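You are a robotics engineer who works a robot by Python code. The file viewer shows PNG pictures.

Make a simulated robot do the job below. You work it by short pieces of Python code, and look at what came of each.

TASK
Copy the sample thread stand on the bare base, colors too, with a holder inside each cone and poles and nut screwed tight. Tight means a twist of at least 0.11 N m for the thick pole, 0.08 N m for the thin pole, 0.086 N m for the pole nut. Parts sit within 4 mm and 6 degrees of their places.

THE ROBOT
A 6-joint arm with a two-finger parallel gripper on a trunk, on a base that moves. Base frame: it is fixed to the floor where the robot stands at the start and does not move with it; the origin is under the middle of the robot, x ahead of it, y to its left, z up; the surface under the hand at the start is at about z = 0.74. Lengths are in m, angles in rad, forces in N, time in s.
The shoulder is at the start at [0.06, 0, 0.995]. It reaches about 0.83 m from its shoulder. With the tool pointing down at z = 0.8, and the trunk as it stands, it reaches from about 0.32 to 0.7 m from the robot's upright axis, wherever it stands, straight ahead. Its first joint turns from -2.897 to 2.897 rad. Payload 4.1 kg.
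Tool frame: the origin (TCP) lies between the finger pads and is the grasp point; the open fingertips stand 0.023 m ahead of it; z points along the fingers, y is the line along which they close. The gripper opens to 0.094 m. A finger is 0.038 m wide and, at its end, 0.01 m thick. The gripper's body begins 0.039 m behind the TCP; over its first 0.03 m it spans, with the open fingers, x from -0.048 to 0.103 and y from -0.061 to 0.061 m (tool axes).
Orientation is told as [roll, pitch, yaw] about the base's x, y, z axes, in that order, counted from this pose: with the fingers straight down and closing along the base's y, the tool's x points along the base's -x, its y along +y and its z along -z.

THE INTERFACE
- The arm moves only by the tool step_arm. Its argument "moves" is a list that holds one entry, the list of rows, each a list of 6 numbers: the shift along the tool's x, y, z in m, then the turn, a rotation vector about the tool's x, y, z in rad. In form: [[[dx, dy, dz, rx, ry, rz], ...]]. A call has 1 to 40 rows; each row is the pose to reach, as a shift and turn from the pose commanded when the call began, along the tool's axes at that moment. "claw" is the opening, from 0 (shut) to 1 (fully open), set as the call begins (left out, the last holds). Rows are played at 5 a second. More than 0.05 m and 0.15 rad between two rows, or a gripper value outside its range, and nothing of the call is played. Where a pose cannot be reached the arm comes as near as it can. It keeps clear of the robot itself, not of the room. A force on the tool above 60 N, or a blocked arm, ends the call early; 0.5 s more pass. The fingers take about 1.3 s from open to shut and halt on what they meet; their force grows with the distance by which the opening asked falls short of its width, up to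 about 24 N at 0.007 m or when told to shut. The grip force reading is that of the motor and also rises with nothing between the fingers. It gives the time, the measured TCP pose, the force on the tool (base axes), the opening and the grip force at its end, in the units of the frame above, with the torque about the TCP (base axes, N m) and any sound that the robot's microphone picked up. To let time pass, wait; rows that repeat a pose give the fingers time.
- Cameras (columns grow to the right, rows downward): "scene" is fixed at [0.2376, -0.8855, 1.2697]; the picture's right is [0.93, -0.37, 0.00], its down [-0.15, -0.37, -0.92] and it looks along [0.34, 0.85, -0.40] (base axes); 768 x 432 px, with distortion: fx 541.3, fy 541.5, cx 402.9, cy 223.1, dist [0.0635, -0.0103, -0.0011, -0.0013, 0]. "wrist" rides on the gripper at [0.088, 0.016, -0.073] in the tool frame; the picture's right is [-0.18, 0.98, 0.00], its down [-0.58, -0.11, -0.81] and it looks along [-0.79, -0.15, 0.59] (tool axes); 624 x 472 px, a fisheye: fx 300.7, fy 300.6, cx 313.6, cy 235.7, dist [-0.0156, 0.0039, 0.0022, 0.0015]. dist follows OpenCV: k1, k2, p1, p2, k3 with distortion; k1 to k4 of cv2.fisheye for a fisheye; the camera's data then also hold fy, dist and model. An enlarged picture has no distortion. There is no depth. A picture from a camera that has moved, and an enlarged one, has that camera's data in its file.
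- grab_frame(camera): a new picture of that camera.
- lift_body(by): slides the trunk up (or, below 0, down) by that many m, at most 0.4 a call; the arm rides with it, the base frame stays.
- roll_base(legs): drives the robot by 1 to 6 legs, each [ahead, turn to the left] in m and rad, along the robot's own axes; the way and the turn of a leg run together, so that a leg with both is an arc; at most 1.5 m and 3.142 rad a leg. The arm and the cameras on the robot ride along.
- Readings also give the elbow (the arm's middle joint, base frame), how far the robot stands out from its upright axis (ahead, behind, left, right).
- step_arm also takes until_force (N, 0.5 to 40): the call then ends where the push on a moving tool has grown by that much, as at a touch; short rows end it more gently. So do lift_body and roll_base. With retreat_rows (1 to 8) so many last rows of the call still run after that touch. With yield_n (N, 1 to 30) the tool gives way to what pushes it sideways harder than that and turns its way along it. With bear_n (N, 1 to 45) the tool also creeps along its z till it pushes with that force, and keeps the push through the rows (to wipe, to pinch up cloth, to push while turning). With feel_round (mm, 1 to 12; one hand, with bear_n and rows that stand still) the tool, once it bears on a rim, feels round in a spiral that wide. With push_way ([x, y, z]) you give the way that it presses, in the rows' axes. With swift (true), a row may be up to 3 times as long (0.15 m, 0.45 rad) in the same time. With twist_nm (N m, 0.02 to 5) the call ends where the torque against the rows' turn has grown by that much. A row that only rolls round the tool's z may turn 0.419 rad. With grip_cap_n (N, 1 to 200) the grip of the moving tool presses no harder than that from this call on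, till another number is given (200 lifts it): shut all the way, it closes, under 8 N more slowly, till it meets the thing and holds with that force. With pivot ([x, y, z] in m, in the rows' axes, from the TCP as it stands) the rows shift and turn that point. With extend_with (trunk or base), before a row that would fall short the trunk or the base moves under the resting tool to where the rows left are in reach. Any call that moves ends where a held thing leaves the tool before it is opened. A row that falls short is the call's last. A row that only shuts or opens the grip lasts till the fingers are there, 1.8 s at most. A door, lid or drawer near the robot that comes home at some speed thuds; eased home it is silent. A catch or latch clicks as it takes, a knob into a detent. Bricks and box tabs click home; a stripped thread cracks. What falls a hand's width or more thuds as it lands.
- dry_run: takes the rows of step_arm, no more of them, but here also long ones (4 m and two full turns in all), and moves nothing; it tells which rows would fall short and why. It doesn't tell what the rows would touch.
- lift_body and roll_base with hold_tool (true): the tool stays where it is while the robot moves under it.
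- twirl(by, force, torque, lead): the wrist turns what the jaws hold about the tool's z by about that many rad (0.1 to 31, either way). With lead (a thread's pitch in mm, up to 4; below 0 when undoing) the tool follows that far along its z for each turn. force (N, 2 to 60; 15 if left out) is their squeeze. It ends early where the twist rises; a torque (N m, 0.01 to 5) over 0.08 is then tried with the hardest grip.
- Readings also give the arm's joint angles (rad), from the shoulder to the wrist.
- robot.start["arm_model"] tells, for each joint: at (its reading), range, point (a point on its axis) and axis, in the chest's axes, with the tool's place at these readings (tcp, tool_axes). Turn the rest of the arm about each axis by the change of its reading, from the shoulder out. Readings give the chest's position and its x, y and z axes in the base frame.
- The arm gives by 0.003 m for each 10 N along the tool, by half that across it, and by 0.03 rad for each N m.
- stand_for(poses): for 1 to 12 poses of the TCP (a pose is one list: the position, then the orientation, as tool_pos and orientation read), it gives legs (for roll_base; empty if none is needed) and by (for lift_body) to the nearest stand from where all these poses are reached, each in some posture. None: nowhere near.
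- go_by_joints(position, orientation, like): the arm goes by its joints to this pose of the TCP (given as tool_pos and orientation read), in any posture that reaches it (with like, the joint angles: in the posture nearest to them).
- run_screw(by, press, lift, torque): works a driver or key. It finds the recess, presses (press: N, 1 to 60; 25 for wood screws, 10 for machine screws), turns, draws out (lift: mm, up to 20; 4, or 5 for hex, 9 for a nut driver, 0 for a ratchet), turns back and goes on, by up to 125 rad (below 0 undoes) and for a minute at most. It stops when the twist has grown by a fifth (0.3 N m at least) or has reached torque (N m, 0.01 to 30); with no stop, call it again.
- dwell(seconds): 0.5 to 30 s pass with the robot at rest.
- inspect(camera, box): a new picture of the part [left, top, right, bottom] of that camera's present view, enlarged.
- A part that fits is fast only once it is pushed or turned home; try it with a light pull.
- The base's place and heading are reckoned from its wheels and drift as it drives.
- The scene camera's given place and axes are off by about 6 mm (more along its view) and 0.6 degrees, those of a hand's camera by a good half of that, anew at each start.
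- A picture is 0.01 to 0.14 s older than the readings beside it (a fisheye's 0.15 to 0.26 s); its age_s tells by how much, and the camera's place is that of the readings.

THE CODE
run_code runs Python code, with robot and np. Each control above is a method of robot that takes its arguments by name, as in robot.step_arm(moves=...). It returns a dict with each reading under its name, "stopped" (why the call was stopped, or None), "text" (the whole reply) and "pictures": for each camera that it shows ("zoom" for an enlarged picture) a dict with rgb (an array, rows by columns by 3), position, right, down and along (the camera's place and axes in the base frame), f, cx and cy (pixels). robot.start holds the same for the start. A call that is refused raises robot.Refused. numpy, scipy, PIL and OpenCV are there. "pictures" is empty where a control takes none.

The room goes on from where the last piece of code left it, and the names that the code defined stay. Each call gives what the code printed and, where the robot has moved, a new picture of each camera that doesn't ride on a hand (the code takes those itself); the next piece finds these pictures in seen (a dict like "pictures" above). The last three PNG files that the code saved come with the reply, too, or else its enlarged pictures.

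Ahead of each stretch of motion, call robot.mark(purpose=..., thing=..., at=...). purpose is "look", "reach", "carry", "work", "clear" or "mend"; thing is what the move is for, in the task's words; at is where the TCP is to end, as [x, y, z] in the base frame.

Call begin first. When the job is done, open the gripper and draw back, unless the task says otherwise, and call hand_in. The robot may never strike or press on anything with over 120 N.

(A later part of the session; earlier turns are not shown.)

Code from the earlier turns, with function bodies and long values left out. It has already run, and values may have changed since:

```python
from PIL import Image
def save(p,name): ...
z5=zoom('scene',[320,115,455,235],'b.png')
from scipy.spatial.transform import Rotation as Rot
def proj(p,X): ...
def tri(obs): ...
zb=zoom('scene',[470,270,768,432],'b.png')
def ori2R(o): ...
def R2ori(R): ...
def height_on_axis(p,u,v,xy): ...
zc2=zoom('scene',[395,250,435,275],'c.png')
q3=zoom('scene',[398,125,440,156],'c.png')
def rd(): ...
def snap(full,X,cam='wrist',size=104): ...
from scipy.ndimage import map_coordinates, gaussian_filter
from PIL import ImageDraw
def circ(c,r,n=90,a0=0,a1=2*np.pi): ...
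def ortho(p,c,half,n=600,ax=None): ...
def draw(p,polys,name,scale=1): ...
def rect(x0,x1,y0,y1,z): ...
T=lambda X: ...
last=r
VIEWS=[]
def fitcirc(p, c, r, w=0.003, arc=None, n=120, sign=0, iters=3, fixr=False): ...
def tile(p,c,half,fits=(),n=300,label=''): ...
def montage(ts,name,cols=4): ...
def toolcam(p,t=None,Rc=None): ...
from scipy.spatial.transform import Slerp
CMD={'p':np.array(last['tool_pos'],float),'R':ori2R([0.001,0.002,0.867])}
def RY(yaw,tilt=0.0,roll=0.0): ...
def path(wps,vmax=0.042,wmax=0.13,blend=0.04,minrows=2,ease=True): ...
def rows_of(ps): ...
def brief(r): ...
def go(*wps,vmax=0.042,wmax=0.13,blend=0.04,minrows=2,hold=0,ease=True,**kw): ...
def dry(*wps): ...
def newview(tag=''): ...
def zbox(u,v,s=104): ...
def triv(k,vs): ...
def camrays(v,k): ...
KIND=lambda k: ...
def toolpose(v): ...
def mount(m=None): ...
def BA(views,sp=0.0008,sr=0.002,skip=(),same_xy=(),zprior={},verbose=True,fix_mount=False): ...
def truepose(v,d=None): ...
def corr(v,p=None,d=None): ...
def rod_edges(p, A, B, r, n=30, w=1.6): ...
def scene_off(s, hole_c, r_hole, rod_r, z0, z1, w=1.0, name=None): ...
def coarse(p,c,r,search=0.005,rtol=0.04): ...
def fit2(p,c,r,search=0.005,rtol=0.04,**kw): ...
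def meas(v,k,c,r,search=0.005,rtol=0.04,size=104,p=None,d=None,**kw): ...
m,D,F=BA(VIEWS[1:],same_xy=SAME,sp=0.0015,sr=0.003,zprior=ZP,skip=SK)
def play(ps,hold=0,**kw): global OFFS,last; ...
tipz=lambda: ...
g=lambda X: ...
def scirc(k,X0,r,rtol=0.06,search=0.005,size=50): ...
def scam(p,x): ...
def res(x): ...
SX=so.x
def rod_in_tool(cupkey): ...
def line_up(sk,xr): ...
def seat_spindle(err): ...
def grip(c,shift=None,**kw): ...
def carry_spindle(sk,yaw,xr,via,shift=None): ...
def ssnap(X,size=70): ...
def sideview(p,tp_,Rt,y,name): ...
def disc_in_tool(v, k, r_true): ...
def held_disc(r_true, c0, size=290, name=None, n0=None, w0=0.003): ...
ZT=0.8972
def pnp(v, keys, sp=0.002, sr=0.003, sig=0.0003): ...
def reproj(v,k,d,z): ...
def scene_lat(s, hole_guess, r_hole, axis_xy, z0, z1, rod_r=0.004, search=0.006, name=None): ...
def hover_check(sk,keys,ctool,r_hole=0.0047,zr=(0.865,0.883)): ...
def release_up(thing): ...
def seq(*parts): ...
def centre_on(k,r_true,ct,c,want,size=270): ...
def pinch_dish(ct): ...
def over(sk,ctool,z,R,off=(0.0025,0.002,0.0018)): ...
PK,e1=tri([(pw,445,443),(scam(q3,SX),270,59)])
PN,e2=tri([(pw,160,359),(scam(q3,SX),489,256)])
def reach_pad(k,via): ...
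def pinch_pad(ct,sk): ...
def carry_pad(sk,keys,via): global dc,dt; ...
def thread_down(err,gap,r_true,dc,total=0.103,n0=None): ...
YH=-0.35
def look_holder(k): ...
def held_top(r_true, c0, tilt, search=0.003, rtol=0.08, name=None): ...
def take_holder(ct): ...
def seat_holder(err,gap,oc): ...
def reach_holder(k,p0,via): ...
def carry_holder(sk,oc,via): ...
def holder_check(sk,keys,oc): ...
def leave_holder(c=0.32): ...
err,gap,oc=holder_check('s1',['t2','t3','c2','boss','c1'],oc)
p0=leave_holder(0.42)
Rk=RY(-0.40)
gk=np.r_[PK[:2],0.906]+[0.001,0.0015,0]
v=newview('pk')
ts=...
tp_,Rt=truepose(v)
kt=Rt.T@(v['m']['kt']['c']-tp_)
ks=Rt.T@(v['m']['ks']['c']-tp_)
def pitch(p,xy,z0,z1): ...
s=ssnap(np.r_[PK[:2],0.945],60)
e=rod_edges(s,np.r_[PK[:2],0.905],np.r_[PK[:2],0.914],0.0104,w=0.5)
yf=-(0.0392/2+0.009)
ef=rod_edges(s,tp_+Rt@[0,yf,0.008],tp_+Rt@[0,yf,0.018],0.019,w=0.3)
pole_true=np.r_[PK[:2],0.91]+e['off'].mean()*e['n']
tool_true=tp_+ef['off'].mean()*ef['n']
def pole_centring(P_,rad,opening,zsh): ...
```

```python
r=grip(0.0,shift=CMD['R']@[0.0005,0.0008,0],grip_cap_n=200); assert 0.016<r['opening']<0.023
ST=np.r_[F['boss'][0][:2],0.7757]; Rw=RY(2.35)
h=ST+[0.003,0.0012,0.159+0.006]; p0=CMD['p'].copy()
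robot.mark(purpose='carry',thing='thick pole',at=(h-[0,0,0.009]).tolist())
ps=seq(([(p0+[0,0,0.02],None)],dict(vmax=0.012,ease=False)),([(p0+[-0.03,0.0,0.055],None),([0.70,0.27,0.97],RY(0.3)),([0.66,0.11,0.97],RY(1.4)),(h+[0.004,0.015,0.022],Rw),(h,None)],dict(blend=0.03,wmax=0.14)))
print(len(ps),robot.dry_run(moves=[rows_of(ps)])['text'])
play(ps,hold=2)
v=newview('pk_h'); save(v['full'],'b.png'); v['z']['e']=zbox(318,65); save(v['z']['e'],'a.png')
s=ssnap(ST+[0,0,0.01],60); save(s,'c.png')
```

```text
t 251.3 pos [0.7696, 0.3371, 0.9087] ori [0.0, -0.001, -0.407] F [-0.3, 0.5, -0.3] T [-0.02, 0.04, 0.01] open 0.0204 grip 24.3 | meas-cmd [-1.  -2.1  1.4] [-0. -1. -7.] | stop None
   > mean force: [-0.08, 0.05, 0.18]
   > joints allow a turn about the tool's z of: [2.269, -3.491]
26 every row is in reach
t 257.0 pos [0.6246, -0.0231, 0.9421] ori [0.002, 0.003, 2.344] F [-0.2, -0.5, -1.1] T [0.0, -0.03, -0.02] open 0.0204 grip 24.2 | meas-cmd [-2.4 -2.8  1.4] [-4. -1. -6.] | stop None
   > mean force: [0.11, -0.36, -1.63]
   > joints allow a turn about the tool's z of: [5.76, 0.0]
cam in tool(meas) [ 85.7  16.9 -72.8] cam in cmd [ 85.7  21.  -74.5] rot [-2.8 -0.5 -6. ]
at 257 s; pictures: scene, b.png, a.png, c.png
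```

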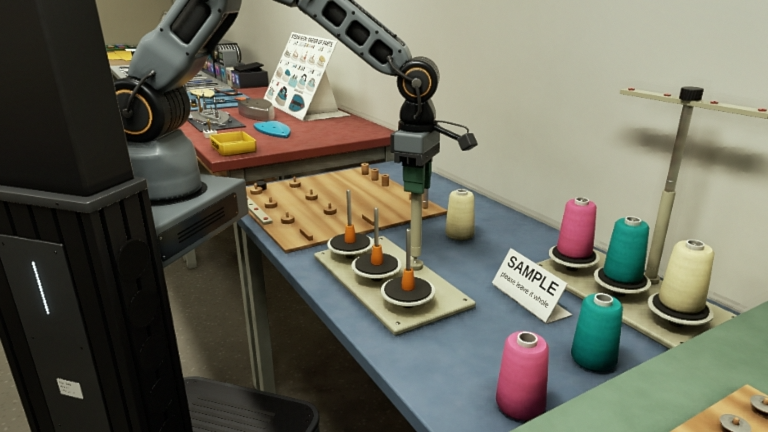

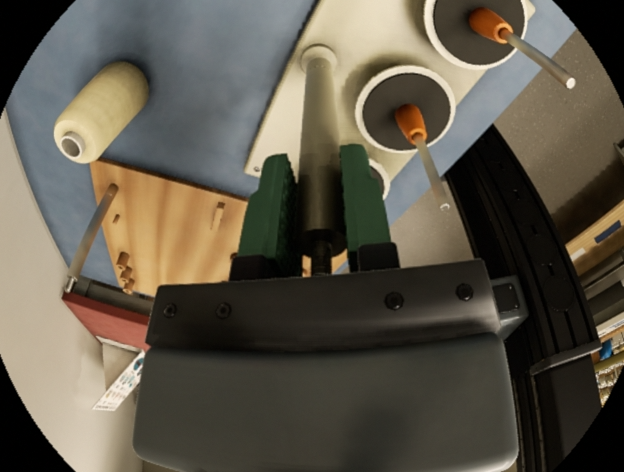

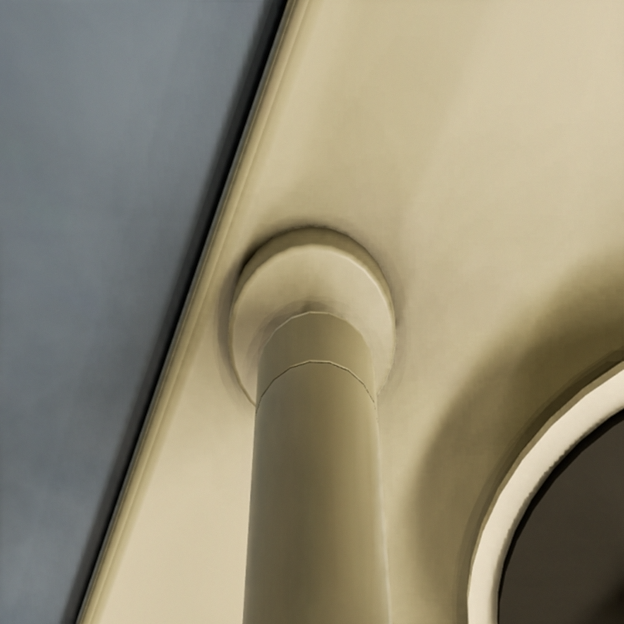

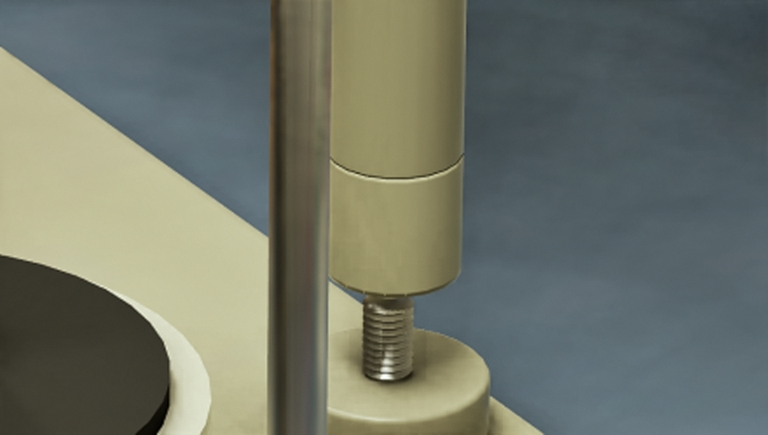

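```python
t=meas(v,'boss',F['boss'][0],0.0158,search=0.005,rtol=0.03,p=v['z']['e'])
tp_,Rt=truepose(v); Bt=Rt.T@(v['m']['boss']['c']-tp_); print('boss in tool',Bt)
pz=toolcam(v['z']['e'],*mount()); e=rod_edges(pz,[0,0,0.09],[0,0,0.15],0.0104,w=0.4); print('pole',e['off'],e['rad'],e['n']); draw(pz,e['pts'],'b.png')
o2=-Bt@e['n']+e['off'][1]; n2=Rt@e['n']
es=rod_edges(s,ST+[0,0,-0.012],ST+[0,0,-0.004],0.004,w=0.6); print('stud',es['off'],es['rad'])
ep=rod_edges(s,ST+[0,0,0.009],ST+[0,0,0.05],0.0104,w=0.5); print('pole',ep['off'],ep['rad'])
n1=es['n']; right=[(q-ST)@n1 for q in ep['pts'][0]],[(q-ST)@n1 for q in ep['pts'][1]]; print(right)
o1=right[0][0]+0.0104-es['off'].mean(); draw(s,es['pts']+ep['pts'],'c.png'); montage([t],'a.png',cols=1)
err=np.linalg.solve(np.array([n1[:2],n2[:2]]),[o1,o2]); print(o1,o2,'err',err,'pole end in tool',Bt+Rt.T@np.r_[err,0])
```

```text
boss [ 0.621  -0.0197  0.7612] 0.01583 inl 0.6 score 0.61
boss in tool [-0.003  -0.0007  0.1807]
pole [ 0.     -0.0002] [0.0101 0.0102] [ 0.1605 -0.987   0.    ]
stud [0. 0.] [0.0038 0.0039]
pole [-0.0009 -0.0008] [0.0102 0.0103]
([np.float64(-0.011115000000000035), np.float64(-0.011115000000000035)], [np.float64(0.009294999999999968), np.float64(0.009425000000000029)])
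-0.000715000000000035 -0.00031223931308862357 err [ 0.0003 -0.001 ] pole end in tool [-0.0021 -0.0002  0.1807]
at 257 s; pictures: b.png, c.png, a.png
```

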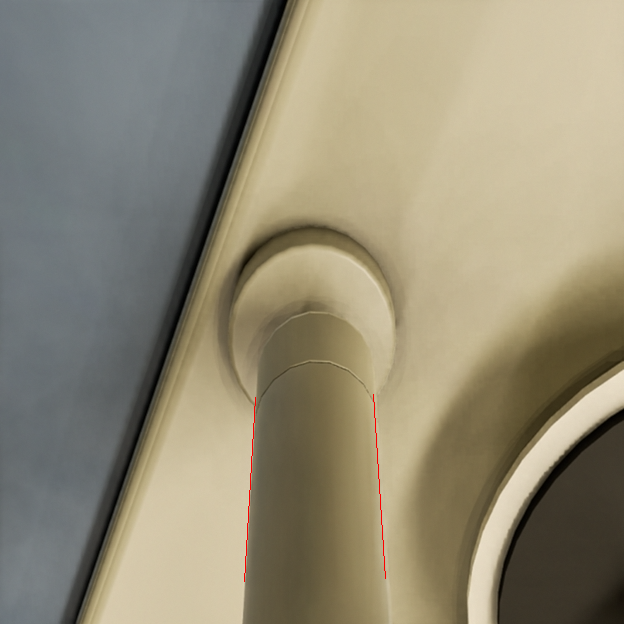

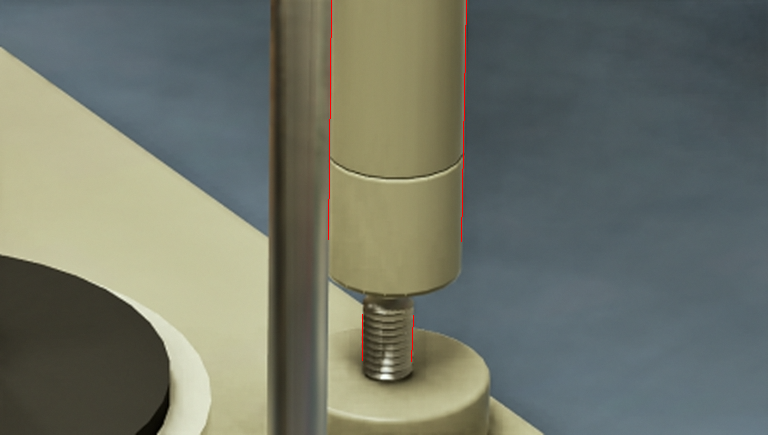

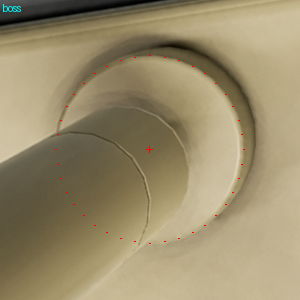

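```python
robot.mark(purpose='work',thing='thick pole',at=(CMD['p']+[0,0,-0.02]).tolist())
p0=CMD['p']-np.array([0.0002,-0.0011,0]); zs=last['tool_pos'][2]
r=go((p0+[0,0,-0.002],None),(p0+[0,0,-0.021],None),vmax=0.002,blend=0.001,ease=False,until_force=4)
print('down',p0[2]-CMD['p'][2])
s=ssnap(ST+[0,0,0.005],60); save(s,'c.png')
```

```text
t 259.5 pos [0.6243, -0.0219, 0.9269] ori [0.001, 0.001, 2.342] F [-0.1, -0.2, 0.6] T [0.03, 0.01, -0.03] open 0.0204 grip 23.1 | meas-cmd [-2.5 -2.7  1.1] [-1.  0. -8.] | stop stopped in row 10: the force on the tool changed by as much as was asked; the commanded pose now lies on the row's line, as far along as the tool got
   > joints allow a turn about the tool's z of: [5.76, 0.0]
   > stopped in row 10: the force on the tool changed by as much as was asked; the commanded pose now lies on the row's line, as far along as the tool got
down 0.014854560098568892
at 259 s; pictures: scene, c.png
```

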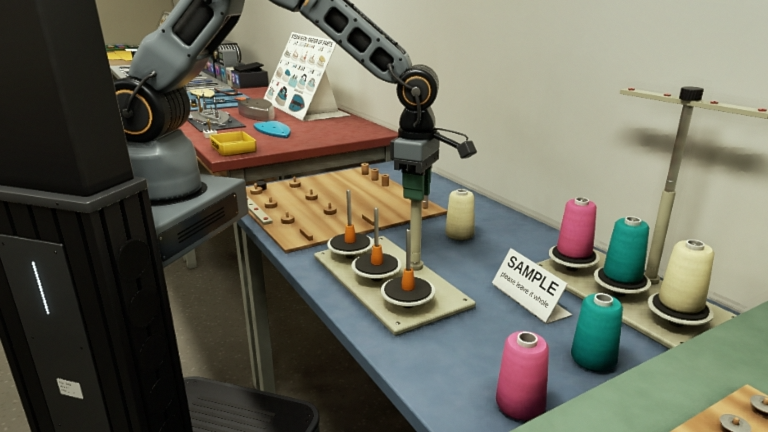

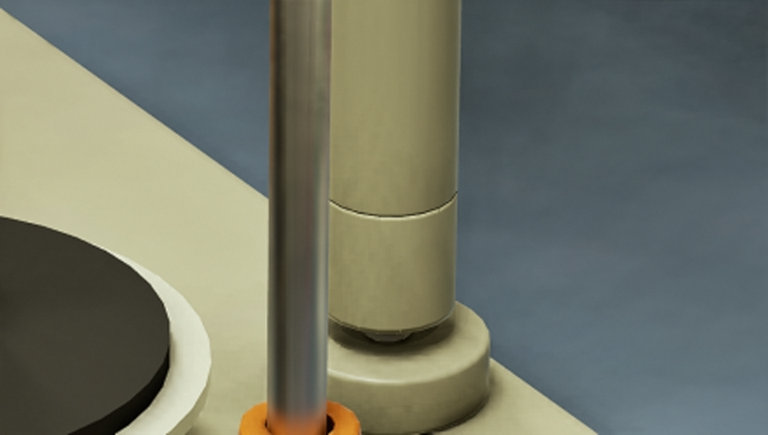

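```python
def turn(a,step=0.3,dz=0.0,hold=1,**kw):
    global last
    n=int(np.ceil(abs(a)/step)); fr=list(np.arange(1,n+1)/n)+[1.0]*hold
    r=robot.step_arm(moves=[[[0,0,float(dz*f),0,0,float(a*f)] for f in fr]],**kw); last=r
    sync(); brief(r); return r
def sync():
    CMD['p']=np.r_[CMD['p'][:2],last['tool_pos'][2]-0.001]; CMD['R']=RY(last['orientation'][2]+0.004)
def seam(P_,z,rad):
    s=ssnap(np.r_[P_[:2],z-0.008],60); d=s['position']-np.r_[P_[:2],z]; az=np.arctan2(d[1],d[0]); zs=np.linspace(z-0.007,z+0.007,281); img=s['rgb'].astype(float).mean(2); acc=np.zeros(len(zs))
    for a in az+np.linspace(-0.5,0.5,15):
        q=proj(s,np.r_[P_[:2],0]+rad*np.array([np.cos(a),np.sin(a),0])+zs[:,None]*[0,0,1]); I=map_coordinates(img,[q[:,1],q[:,0]],order=1); acc+=np.abs(I-gaussian_filter(I,12))
    return zs[gaussian_filter(acc,3).argmax()],s
z0,s0=seam(ST,0.786,0.0104)
r=turn(5.6,bear_n=3,twist_nm=0.15)
z1_,s1=seam(ST,0.786,0.0104); print('seam',z0,z1_); montage([s0['rgb'][:,234:534],s1['rgb'][:,234:534]],'a.png',cols=2)
```

```text
t 263.7 pos [0.6245, -0.0209, 0.9262] ori [0.001, -0.002, 3.029] F [0.5, 0.3, 3.8] T [0.01, 0.02, 0.01] open 0.0204 grip 23.5 | meas-cmd [-2.3 -1.7  1. ] [-1.  2. -4.] | stop None
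   > joints allow a turn about the tool's z of: [0.175, -5.76]
seam 0.78695 0.78635
at 264 s; pictures: scene, a.png
```

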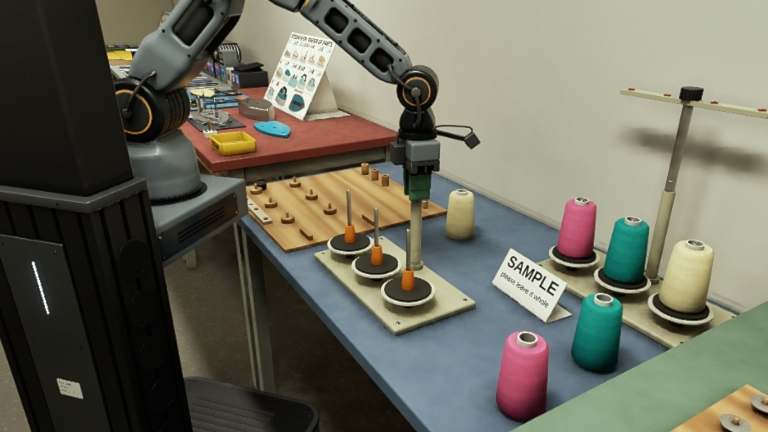

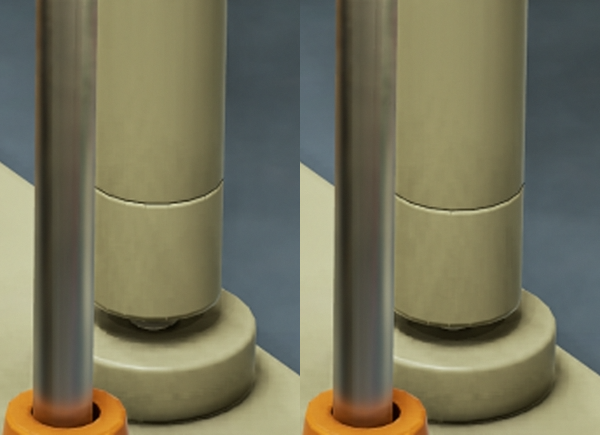

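```python
r=robot.twirl(by=31,force=20,torque=0.17,lead=1.25); last=r; sync(); brief(r)
z2_,s2=seam(ST,0.784,0.0104); print('seam',z2_); save(s2,'a.png')
```

```text
t 327.3 pos [0.6235, -0.022, 0.9223] ori [0.002, -0.018, -3.094] F [0.1, -0.7, 0.4] T [-0.02, 0.0, 0.02] open 0.0328 grip 0.0 | meas-cmd [-3.3 -2.8  1. ] [-3. 18. -4.] | stop None
   > mean force: [0.11, 0.35, -0.04]
   > fingers rolled: 18.675
   > strokes: 7
seam 0.7826500000000001
at 327 s; pictures: scene, a.png
```

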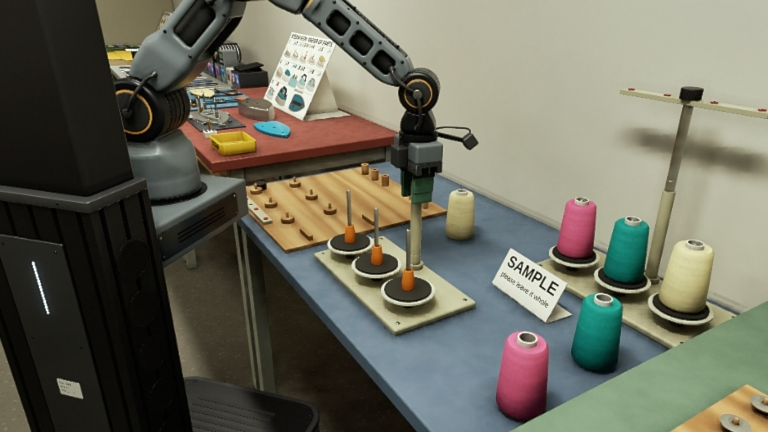

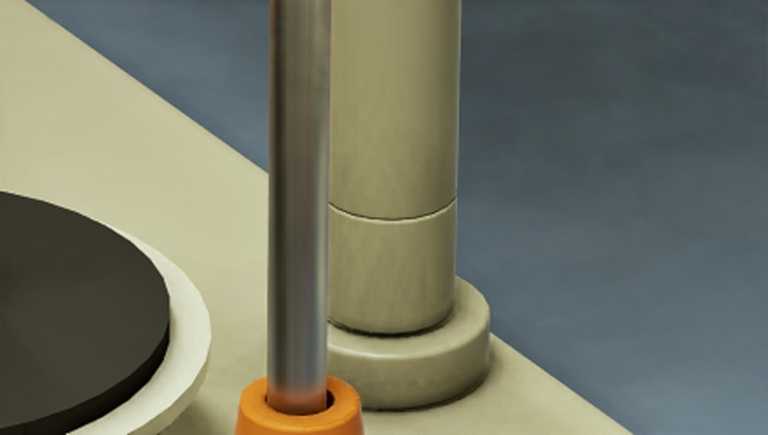

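```python
print(r['text']); print({k:v for k,v in r.items() if k not in('text','pictures')})
```

```text
time_s: 327.3
tool_pos: [0.6235, -0.022, 0.9223]
orientation: [0.002, -0.018, -3.094]
ft_force: [0.1, -0.7, 0.4]
mean force: [0.11, 0.35, -0.04]
ft_torque: [-0.02, 0.0, 0.02]
opening: 0.0328
finger_force: 0.0
joint angles: [1.377, 0.639, 0.0, 1.614, -0.012, 0.902, 2.592]
elbow: [0.3812, 0.119, 1.288]
trunk travel left (down, up): [-0.485, 0.105]
robot x, y, heading: [0.1528, 0.1791, 0.869]
stands out: [0.264, 0.262, 0.279, 0.593]
chest position: [0.1525, 0.1771, 1.0547]
chest axes: [[0.6488, 0.761, 0.0], [-0.761, 0.6488, 0.0001], [0.0, -0.0001, 1.0]]
fingers rolled: 18.675
strokes: 7
{'stopped': None, 'time_s': 327.3, 'tool_pos': [0.6235, -0.022, 0.9223], 'orientation': [0.002, -0.018, -3.094], 'ft_force': [0.1, -0.7, 0.4], 'mean force': [0.11, 0.35, -0.04], 'ft_torque': [-0.02, 0.0, 0.02], 'opening': 0.0328, 'finger_force': 0.0, 'joint angles': [1.377, 0.639, 0.0, 1.614, -0.012, 0.902, 2.592], 'elbow': [0.3812, 0.119, 1.288], 'trunk travel left (down, up)': [-0.485, 0.105], 'robot x, y, heading': [0.1528, 0.1791, 0.869], 'stands out': [0.264, 0.262, 0.279, 0.593], 'chest position': [0.1525, 0.1771, 1.0547], 'chest axes': [[0.6488, 0.761, 0.0], [-0.761, 0.6488, 0.0001], [0.0, -0.0001, 1.0]], 'fingers rolled': 18.675, 'strokes': 7}
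at 327 s; pictures: none, as the robot has not moved
```

```python
def wind_back(a,target_p=None,claw=None):
    # open hand: roll back about the tool's z, ending upright
    global last
    n=int(np.ceil((abs(a)-0.2)/0.41)); rows=[[0,0,0,0,0,float(-(abs(a)-0.2)*i/n)] for i in range(1,n+1)]
    Rm=CMD['R']@Rot.from_rotvec([0,0,-(abs(a)-0.2)]).as_matrix(); yaw=R2ori(CMD['R']@Rot.from_rotvec([0,0,-abs(a)]).as_matrix())[2]; Rf=RY(yaw)
    tp=CMD['p'] if target_p is None else np.array(target_p); sl=Slerp([0,1],Rot.from_matrix([Rm,Rf]))
    rows+=rows_of([(CMD['p']+t*(tp-CMD['p']),sl(t).as_matrix()) for t in (0.6,1,1,1)])
    kw={} if claw is None else {'claw':claw}
    r=robot.step_arm(moves=[rows],**kw); last=r; CMD['p']=tp.copy(); CMD['R']=Rf; brief(r); return r
CMD['R']=ori2R(last['orientation'])@Rot.from_rotvec([0,0,-0.004]).as_matrix(); CMD['p']=np.array(last['tool_pos'])-[-0.0024,-0.0022,0.001]
wind_back(5.4)
v=newview('wb'); pz=toolcam(zbox(315,170,150),*mount()); e=rod_edges(pz,[0,0,0.0],[0,0,0.05],0.0104,w=0.8); print('wrist',e['off'],e['rad'],e['n']); draw(pz,e['pts'],'b.png')
```

```text
t 330.8 pos [0.6236, -0.0219, 0.9229] ori [-0.002, 0.0, 2.311] F [-0.3, 1.0, -0.3] T [0.01, 0.02, 0.04] open 0.0328 grip 0.1 | meas-cmd [-2.3 -2.1  1.6] [ 1. -1.  1.] | stop None
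   > mean force: [0.19, 0.26, 0.1]
   > joints allow a turn about the tool's z of: [5.76, -0.175]
cam in tool(meas) [ 85.5  17.2 -72.3] cam in cmd [ 85.5  20.3 -73.9] rot [ 3.  -1.5  1.1]
wrist [-0.0002 -0.0003] [0.0103 0.0102] [ 0.1605 -0.987   0.    ]
at 331 s; pictures: scene, b.png
```

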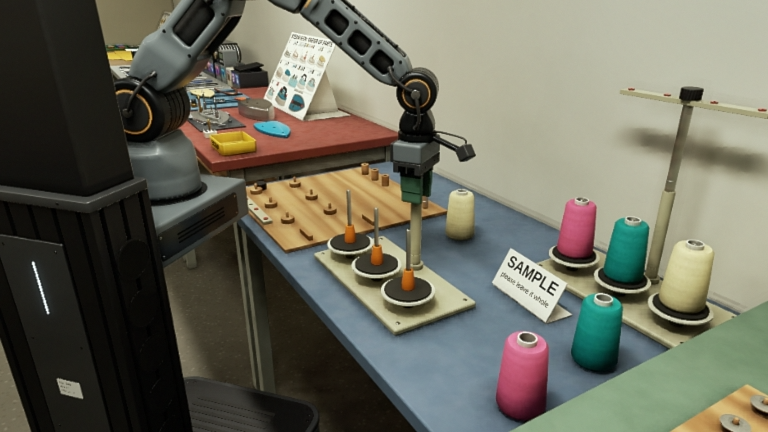

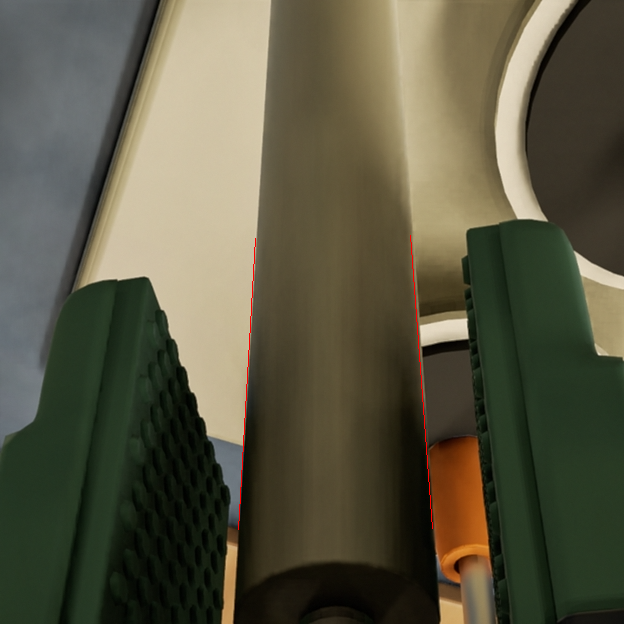

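```python
grip(0.0,grip_cap_n=200)
y0=last['joint angles'][6]
r=turn(5.5,step=0.2,dz=0.0011,twist_nm=0.09)
print('turned',last['joint angles'][6]-y0)
z3_,s3=seam(ST,0.784,0.0104); print('seam',z3_); save(s3,'a.png')
```

```text
t 331.8 pos [0.6236, -0.022, 0.9229] ori [-0.002, 0.0, 2.311] F [-0.2, -0.5, 1.2] T [-0.01, 0.07, 0.0] open 0.0204 grip 24.0 | meas-cmd [-2.3 -2.2  1.6] [ 1. -1.  1.] | stop None
   > mean force: [0.06, -0.09, 0.03]
   > joints allow a turn about the tool's z of: [5.76, -0.175]
t 333.1 pos [0.6236, -0.0221, 0.9227] ori [-0.002, -0.001, 1.739] F [-0.3, 0.0, 0.4] T [-0.03, 0.0, -0.1] open 0.0204 grip 24.1 | meas-cmd [-2.3 -2.3  1. ] [ 1. -2. -4.] | stop stopped in row 5: the torque grew by the amount asked; the commanded pose is now the measured one
   > joints allow a turn about the tool's z of: [5.236, -0.698]
   > stopped in row 5: the torque grew by the amount asked; the commanded pose is now the measured one
turned 0.5720000000000001
seam 0.7825500000000001
at 333 s; pictures: scene, a.png
```

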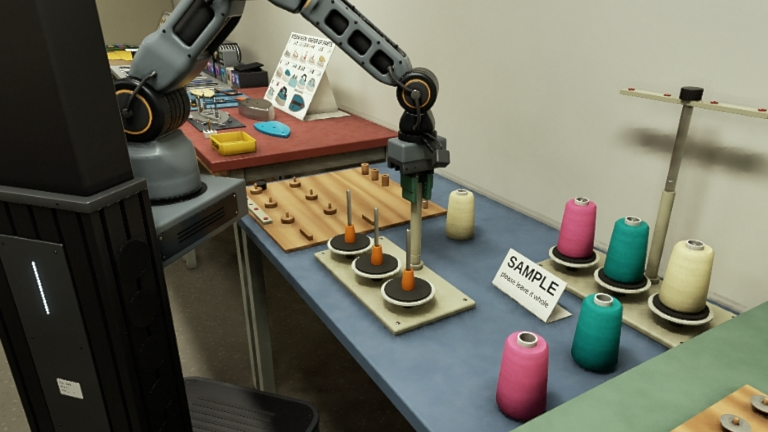

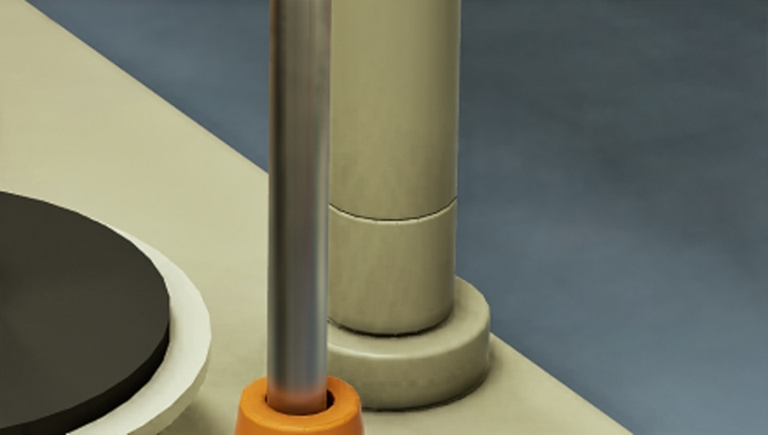

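```python
def tz(n=4):
    a=[robot.dwell(seconds=0.5)['ft_torque'][2] for _ in range(n)]; return float(np.mean(a))
def nudge(a,rows=2):
    global last
    r=robot.step_arm(moves=[[[0,0,0,0,0,float(a*min(1,(i+1)/rows))] for i in range(rows+1)]]); last=r; sync()
    ex=[l for l in r['text'].split('\n') if 'sound' in l or 'heard' in l or 'crack' in l]
    print('q7',r['joint angles'][6],'T',r['ft_torque'],'F',r['ft_force'],ex); return r['ft_torque'][2]
print(tz(3))
for i in range(6):
    t=nudge(0.04)
    if t>0.15: break
print(tz(3))
```

```text
-0.11666666666666665
q7 -2.224 T [-0.04, 0.01, 0.14] F [0.2, -0.4, 0.8] []
q7 -2.183 T [-0.01, 0.0, 0.14] F [-0.5, 1.7, 0.4] []
q7 -2.143 T [0.0, -0.04, 0.17] F [-1.0, 0.2, 0.9] []
0.15
at 338 s; pictures: scene
```

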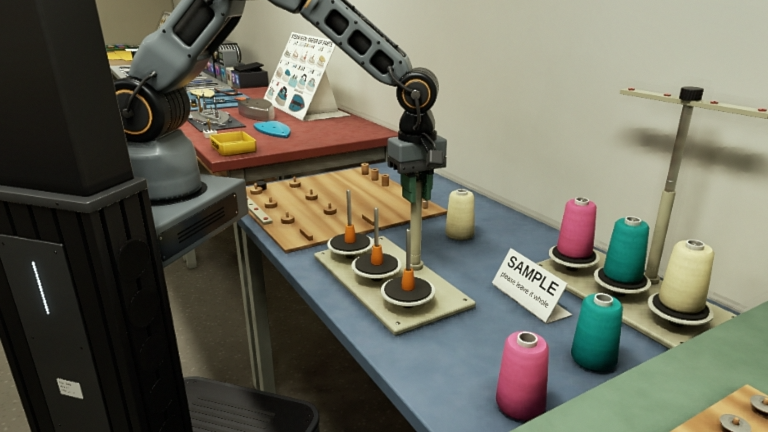

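```python
for i in range(2):
    t=nudge(0.06); m_=tz(2); print((t+2*m_)/3)
    if (t+2*m_)/3>0.175: break
```

```text
q7 -2.084 T [0.02, 0.01, 0.24] F [-0.4, 0.2, -0.6] []
0.18333333333333335
at 340 s; pictures: scene
```

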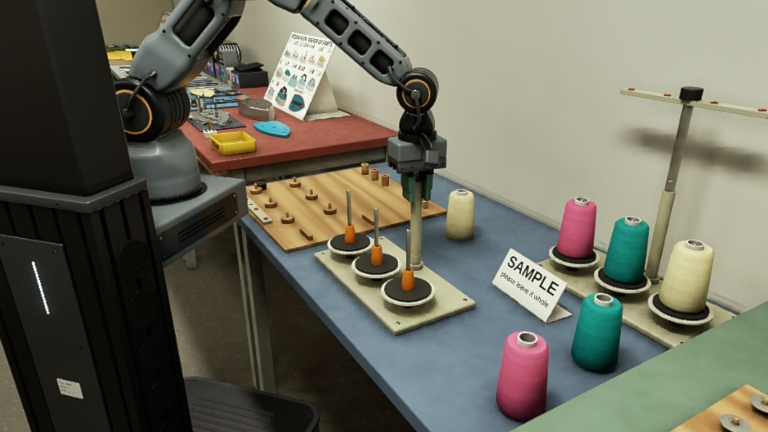

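```python
robot.mark(purpose='clear',thing='thick pole',at=(CMD['p']+[0,0,0.065]).tolist())
grip(0.45)
CMD['p']=np.array(last['tool_pos'])-[-0.0024,-0.0022,0.001]; CMD['R']=RY(last['orientation'][2]+0.002)
zS=scam(z5,SX); vh=[w for w in VIEWS if w['tag']=='pk_h'][0]; vk=[w for w in VIEWS if w['tag']=='pk'][0]
CR,e=tri([(zS,653,273),(corr(vh),72,146),(corr(vk),154,221)]); print('cream top',CR,e)
s=ssnap(CR-[0,0,0.055],130); d=CR-s['position']; d[2]=0; d/=np.linalg.norm(d); ex=np.array([d[1],-d[0],0])
im=Image.fromarray(ortho(s,np.r_[CR[:2],0.795],0.07,700,ax=(ex,np.array([0,0,-1.])))); dr=ImageDraw.Draw(im)
for x in range(0,700,50): dr.line([x,0,x,700],fill=(255,0,0)); dr.line([0,x,15,x],fill=(255,0,0))
im.save('a.png')
print('teal top',tri([(scam(zb,SX),350,79),(corr([w for w in VIEWS if w['tag']=='h_d1'][0]),128,267)]),'pink',tri([(scam(zb,SX),152,183),(corr([w for w in VIEWS if w['tag']=='h_d1'][0]),32,173)]))
```

```text
t 340.7 pos [0.6236, -0.0222, 0.9226] ori [0.0, -0.001, 1.563] F [0.8, 0.6, 0.5] T [0.01, -0.01, 0.05] open 0.0422 grip 0.1 | meas-cmd [-2.3 -2.4  0.9] [ 1. -0. -9.] | stop None
   > mean force: [0.03, -0.15, 0.13]
   > joints allow a turn about the tool's z of: [5.061, -0.873]
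cream top [0.7895 0.1029 0.8485] [0.002, 0.0008, 0.0012]
teal top (array([ 0.7631, -0.3753,  0.8471]), [0.001, 0.001]) pink (array([ 0.6042, -0.4152,  0.8475]), [0.0008, 0.0008])
at 341 s; pictures: scene, a.png
```

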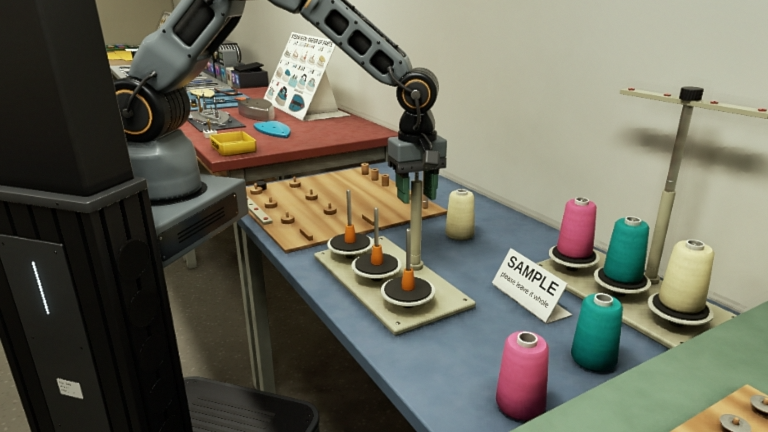

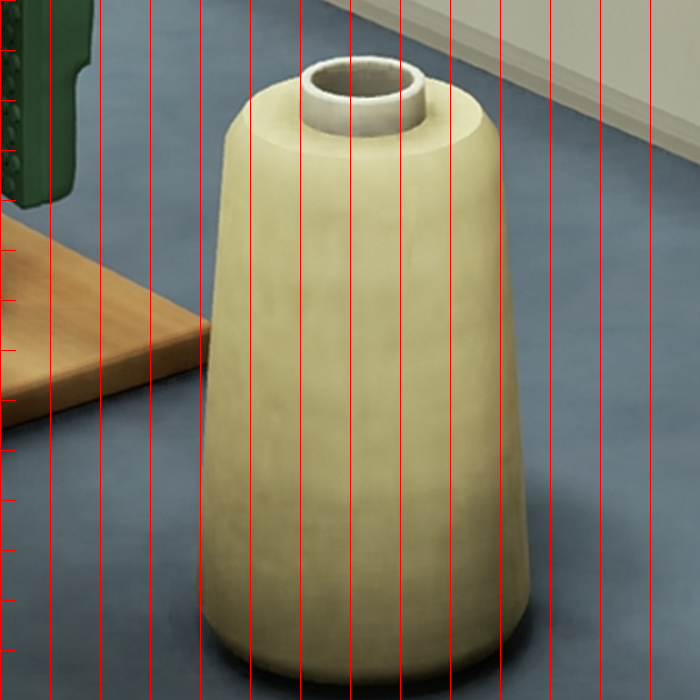

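```python
CR=np.array([0.7905,0.1025,0.850]); Rc0=RY(-0.35); p0=CMD['p'].copy()
hov=CR+[0.001,0.0015,0.032]
go((p0+[0,0,0.062],None))
robot.mark(purpose='reach',thing='cream cone',at=(hov-[0,0,0.054]).tolist())
go((p0+[0.06,0.04,0.07],RY(0.8)),(hov+[-0.015,-0.01,0.04],Rc0),(hov,None),claw=0.88,hold=2,blend=0.04,wmax=0.14)
def look_cone(k,c):
    v=newview(k); save(v['full'],'b.png')
    ts=[meas(v,k,c,0.0125,search=0.008,rtol=0.04),]
    ts.append(meas(v,'i'+k,v['m'][k]['c'],0.0105,search=0.002,rtol=0.04)); montage(ts,'a.png',cols=2)
    tp_,Rt=truepose(v); ct=Rt.T@(v['m']['i'+k]['c']-tp_); print('top in tool',ct); return v,ct
v,ct=look_cone('cream',CR)
s=ssnap(CR,60); f=fit2(s,CR,0.0105,search=0.01,rtol=0.05); m_=v['m']['icream']; print(f['c'],f['r'],tri([(s,*proj(s,f['c'])[0]),(m_['cam'],*proj(m_['cam'],m_['c'])[0])]))
```

```text
t 341.9 pos [0.6251, -0.0223, 0.985] ori [-0.001, -0.001, 1.561] F [0.1, 0.8, -0.8] T [0.01, -0.01, 0.0] open 0.0422 grip 0.0 | meas-cmd [-0.9 -2.3  1.4] [ 1. -1. -4.] | stop None
   > joints allow a turn about the tool's z of: [5.061, -0.873]
t 345.8 pos [0.7894, 0.1022, 0.8828] ori [-0.004, 0.0, -0.355] F [0.0, -1.3, -0.4] T [0.0, -0.01, -0.04] open 0.0826 grip 0.0 | meas-cmd [-2.1 -1.8  0.8] [-4.  1. -5.] | stop None
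   > mean force: [0.44, 0.2, 0.26]
   > joints allow a turn about the tool's z of: [2.793, -3.142]
cam in tool(meas) [ 88.7  17.9 -73.6] cam in cmd [ 89.9  16.3 -74.3] rot [-4.4  0.5 -4.9]
cream [0.7913 0.103  0.85  ] 0.01265 inl 0.96 score 0.91
icream [0.7913 0.103  0.85  ] 0.01032 inl 0.8 score 0.87
top in tool [-0.0021 -0.0001  0.0335]
[0.7951 0.1107 0.85  ] 0.010339164525353859 (array([0.7905, 0.1037, 0.8525]), [0.0008, 0.0008])
at 346 s; pictures: scene, b.png, a.png
```

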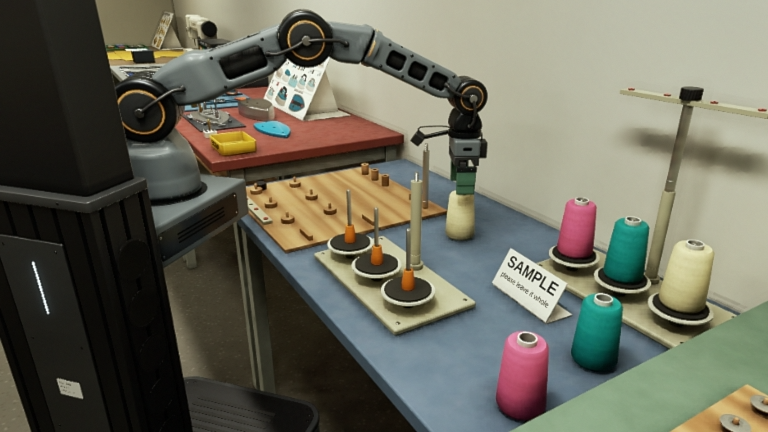

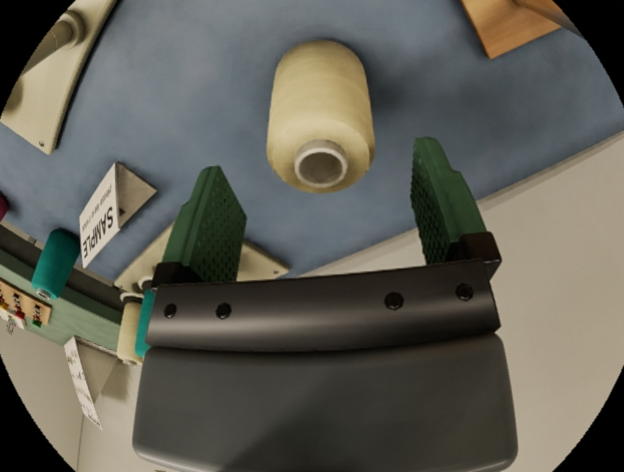

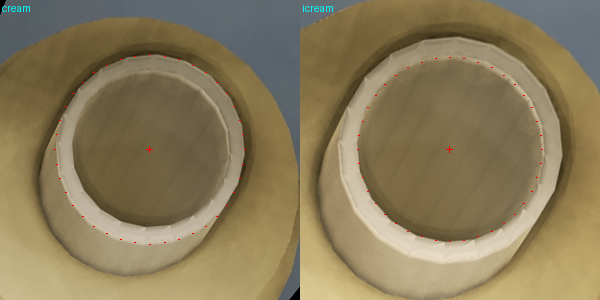

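```python
go((CMD['p']+CMD['R']@[-0.0004,0,0.053],None),vmax=0.02,hold=1)
r=grip(0.0,grip_cap_n=200); assert 0.05<r['opening']<0.066
cc,rr=held_top(0.0102,np.array([0,0,-0.0215]),0.0,search=0.005,rtol=0.06)
cb=cc+[0,0,0.112]; p0=CMD['p'].copy()
h=over('s3',cb,ZT+0.008,Rc0,off=(0.003,0.0012,-0.0005))
robot.mark(purpose='carry',thing='cream cone',at=(h-[0,0,0.119]).tolist())
wps=[(p0+[-0.005,-0.005,0.05],None),([0.735,-0.04,0.96],None),([0.665,-0.125,1.01],None),(h+[0.02,0,0.015],None),(h,None)]
dry(*wps); go(*wps,hold=2,blend=0.05,vmax=0.038)
v=newview('hc'); save(v['full'],'b.png')
cc2,rr=held_top(0.0102,cc,0.0,search=0.003,rtol=0.06)
s=ssnap(F['t3'][0]+[0,0,0.03],150); save(s,'c.png')
```

```text
t 347.2 pos [0.7904, 0.1016, 0.8301] ori [-0.004, -0.002, -0.353] F [-0.5, -0.4, 0.2] T [0.0, 0.02, 0.02] open 0.0826 grip 0.0 | meas-cmd [-1.5 -2.3  1.1] [-4. -1. -3.] | stop None
   > joints allow a turn about the tool's z of: [2.793, -3.142]
t 348.7 pos [0.7907, 0.1021, 0.8299] ori [-0.001, -0.002, -0.353] F [0.4, 0.0, 0.2] T [0.0, 0.03, 0.0] open 0.0557 grip 23.9 | meas-cmd [-1.2 -1.8  0.9] [-2. -2. -3.] | stop None
   > mean force: [-0.07, 0.12, 0.12]
   > joints allow a turn about the tool's z of: [2.793, -3.142]
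held top [ 0.001   0.0002 -0.0215] r 0.0101 score 0.66
every row is in reach
t 352.0 pos [0.5552, -0.1447, 0.9953] ori [-0.001, -0.002, -0.353] F [0.4, 0.1, -0.7] T [0.01, 0.01, 0.0] open 0.0557 grip 24.5 | meas-cmd [-3.6 -1.3  0.1] [-2. -2. -3.] | stop None
   > mean force: [-0.02, -0.56, -1.83]
   > joints allow a turn about the tool's z of: [3.316, -2.443]
cam in tool(meas) [ 88.1  17.7 -73.4] cam in cmd [ 91.1  15.6 -73.3] rot [-1.  -3.1 -2.2]
held top [ 0.0036 -0.     -0.0215] r 0.01033 score 0.54
at 352 s; pictures: scene, b.png, c.png
```

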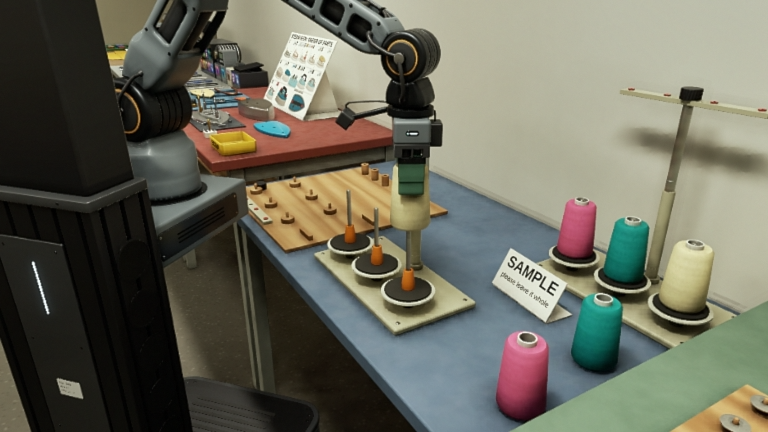

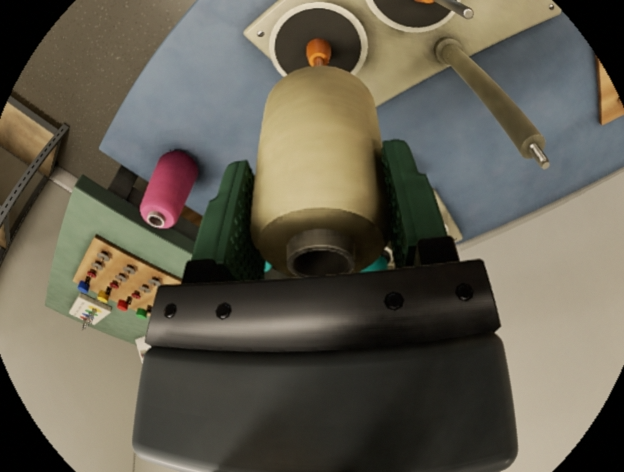

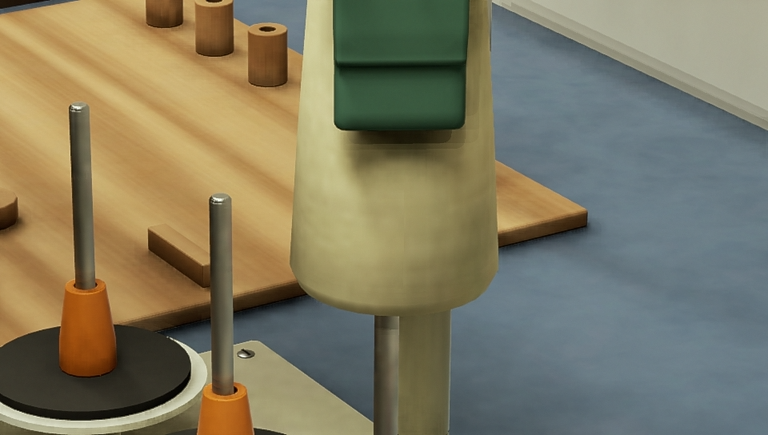

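```python
ts=[meas(v,k,F[k][0],F[k][1],search=0.004,rtol=0.08) for k in ('t2','c4','c2')]
F['D3']=(np.r_[F['s3'][0][:2],0.7825],0.047)
ts.append(meas(v,'D3',F['D3'][0],0.047,search=0.004,rtol=0.02,size=130))
ts.append(meas(v,'kt',np.r_[ST[:2],0.950],0.003,search=0.005,rtol=0.1)); montage(ts,'a.png',cols=5)
d=pnp(v,['t2','c4','c2']); tp_,Rt=truepose(v,d); print('dish',reproj(v,'D3',d,0.7825)-F['s3'][0],'pole tip',reproj(v,'kt',d,0.950)-ST)
e=tp_+Rt@np.array([0,0,0.0905])-F['t3'][0]; print('base-tip',e)
e1=rod_edges(s,np.r_[F['s3'][0][:2],0.872],np.r_[F['s3'][0][:2],0.885],0.004,w=0.8); ec=rod_edges(s,np.r_[F['s3'][0][:2],0.92],np.r_[F['s3'][0][:2],0.96],0.0315,w=0.35)
print(e1['off'],e1['rad'],ec['off'],ec['rad'],'pnp',e@ec['n']); draw(s,e1['pts']+ec['pts'],'c.png')
err=e[:2]+(ec['off'][0]-0.0002-e@ec['n'])*ec['n'][:2]; print(err)
```

```text
t2 [ 0.5391 -0.0341  0.8972] 0.00292 inl 0.59 score 0.75
c4 [ 0.5172 -0.1898  0.7523] 0.00394 inl 0.71 score 0.96
c2 [0.6091 0.1295 0.7523] 0.00383 inl 0.68 score 0.95
D3 [ 0.5553 -0.1431  0.7825] 0.04708 inl 0.8 score 0.72
kt [ 0.6259 -0.0199  0.95  ] 0.003 inl 1.0 score 0.95
pnp [-1.  -1.   0.2 -0.3 -1.8  0.2] cost 1.0
dish [-0.0001 -0.      0.0087] pole tip [0.0014 0.0008 0.1743]
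base-tip [ 0.0003 -0.0002  0.0083]
[0.0002 0.0003] [0.0041 0.004 ] [-0.0019 -0.0019] [0.033  0.0307] pnp -0.0003668674073078539
[ 0.0019 -0.0009]
at 352 s; pictures: a.png, c.png
```

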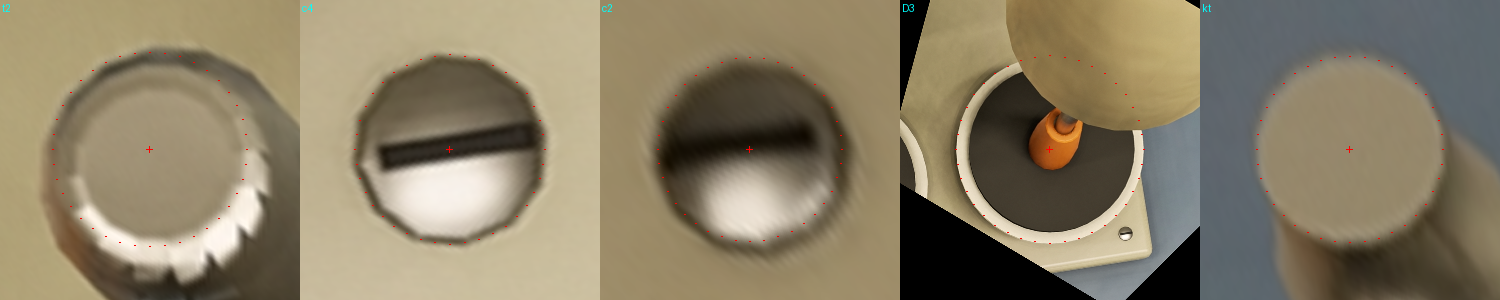

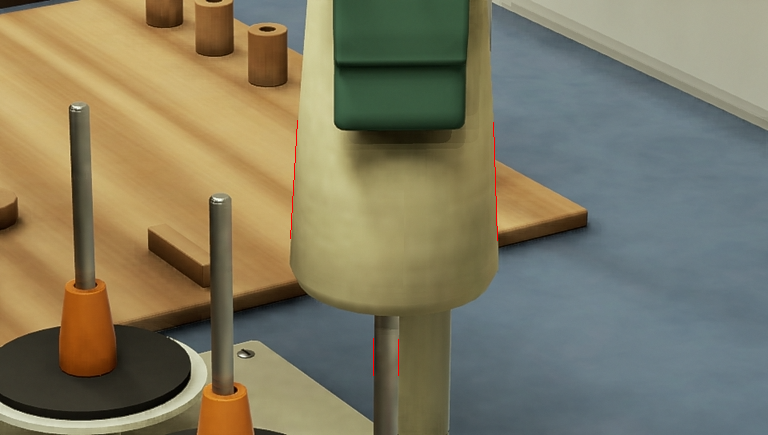

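```python
def seat_cone(err,gap):
    p0=CMD['p']-np.r_[err,0]
    r=go((p0+[0,0,-0.004],None),(p0+[0,0,-gap-0.115],None),vmax=0.005,blend=0.002,ease=False,until_force=4)
    zb_=ZT+gap-(p0[2]-CMD['p'][2]); print('base at',zb_); return zb_
zb_=seat_cone(err,e[2])
s=ssnap(F['s3'][0]+[0,0,0.06],190); save(s,'c.png')
```

```text
t 357.7 pos [0.5537, -0.144, 0.8772] ori [-0.001, -0.002, -0.353] F [0.2, -0.3, 0.6] T [-0.01, -0.02, 0.0] open 0.0557 grip 23.8 | meas-cmd [-3.1 -1.5  0.5] [-2. -2. -3.] | stop stopped in row 25: the force on the tool changed by as much as was asked; the commanded pose now lies on the row's line, as far along as the tool got
   > joints allow a turn about the tool's z of: [3.316, -2.443]
   > stopped in row 25: the force on the tool changed by as much as was asked; the commanded pose now lies on the row's line, as far along as the tool got
base at 0.7870305909660488
at 358 s; pictures: scene, c.png
```

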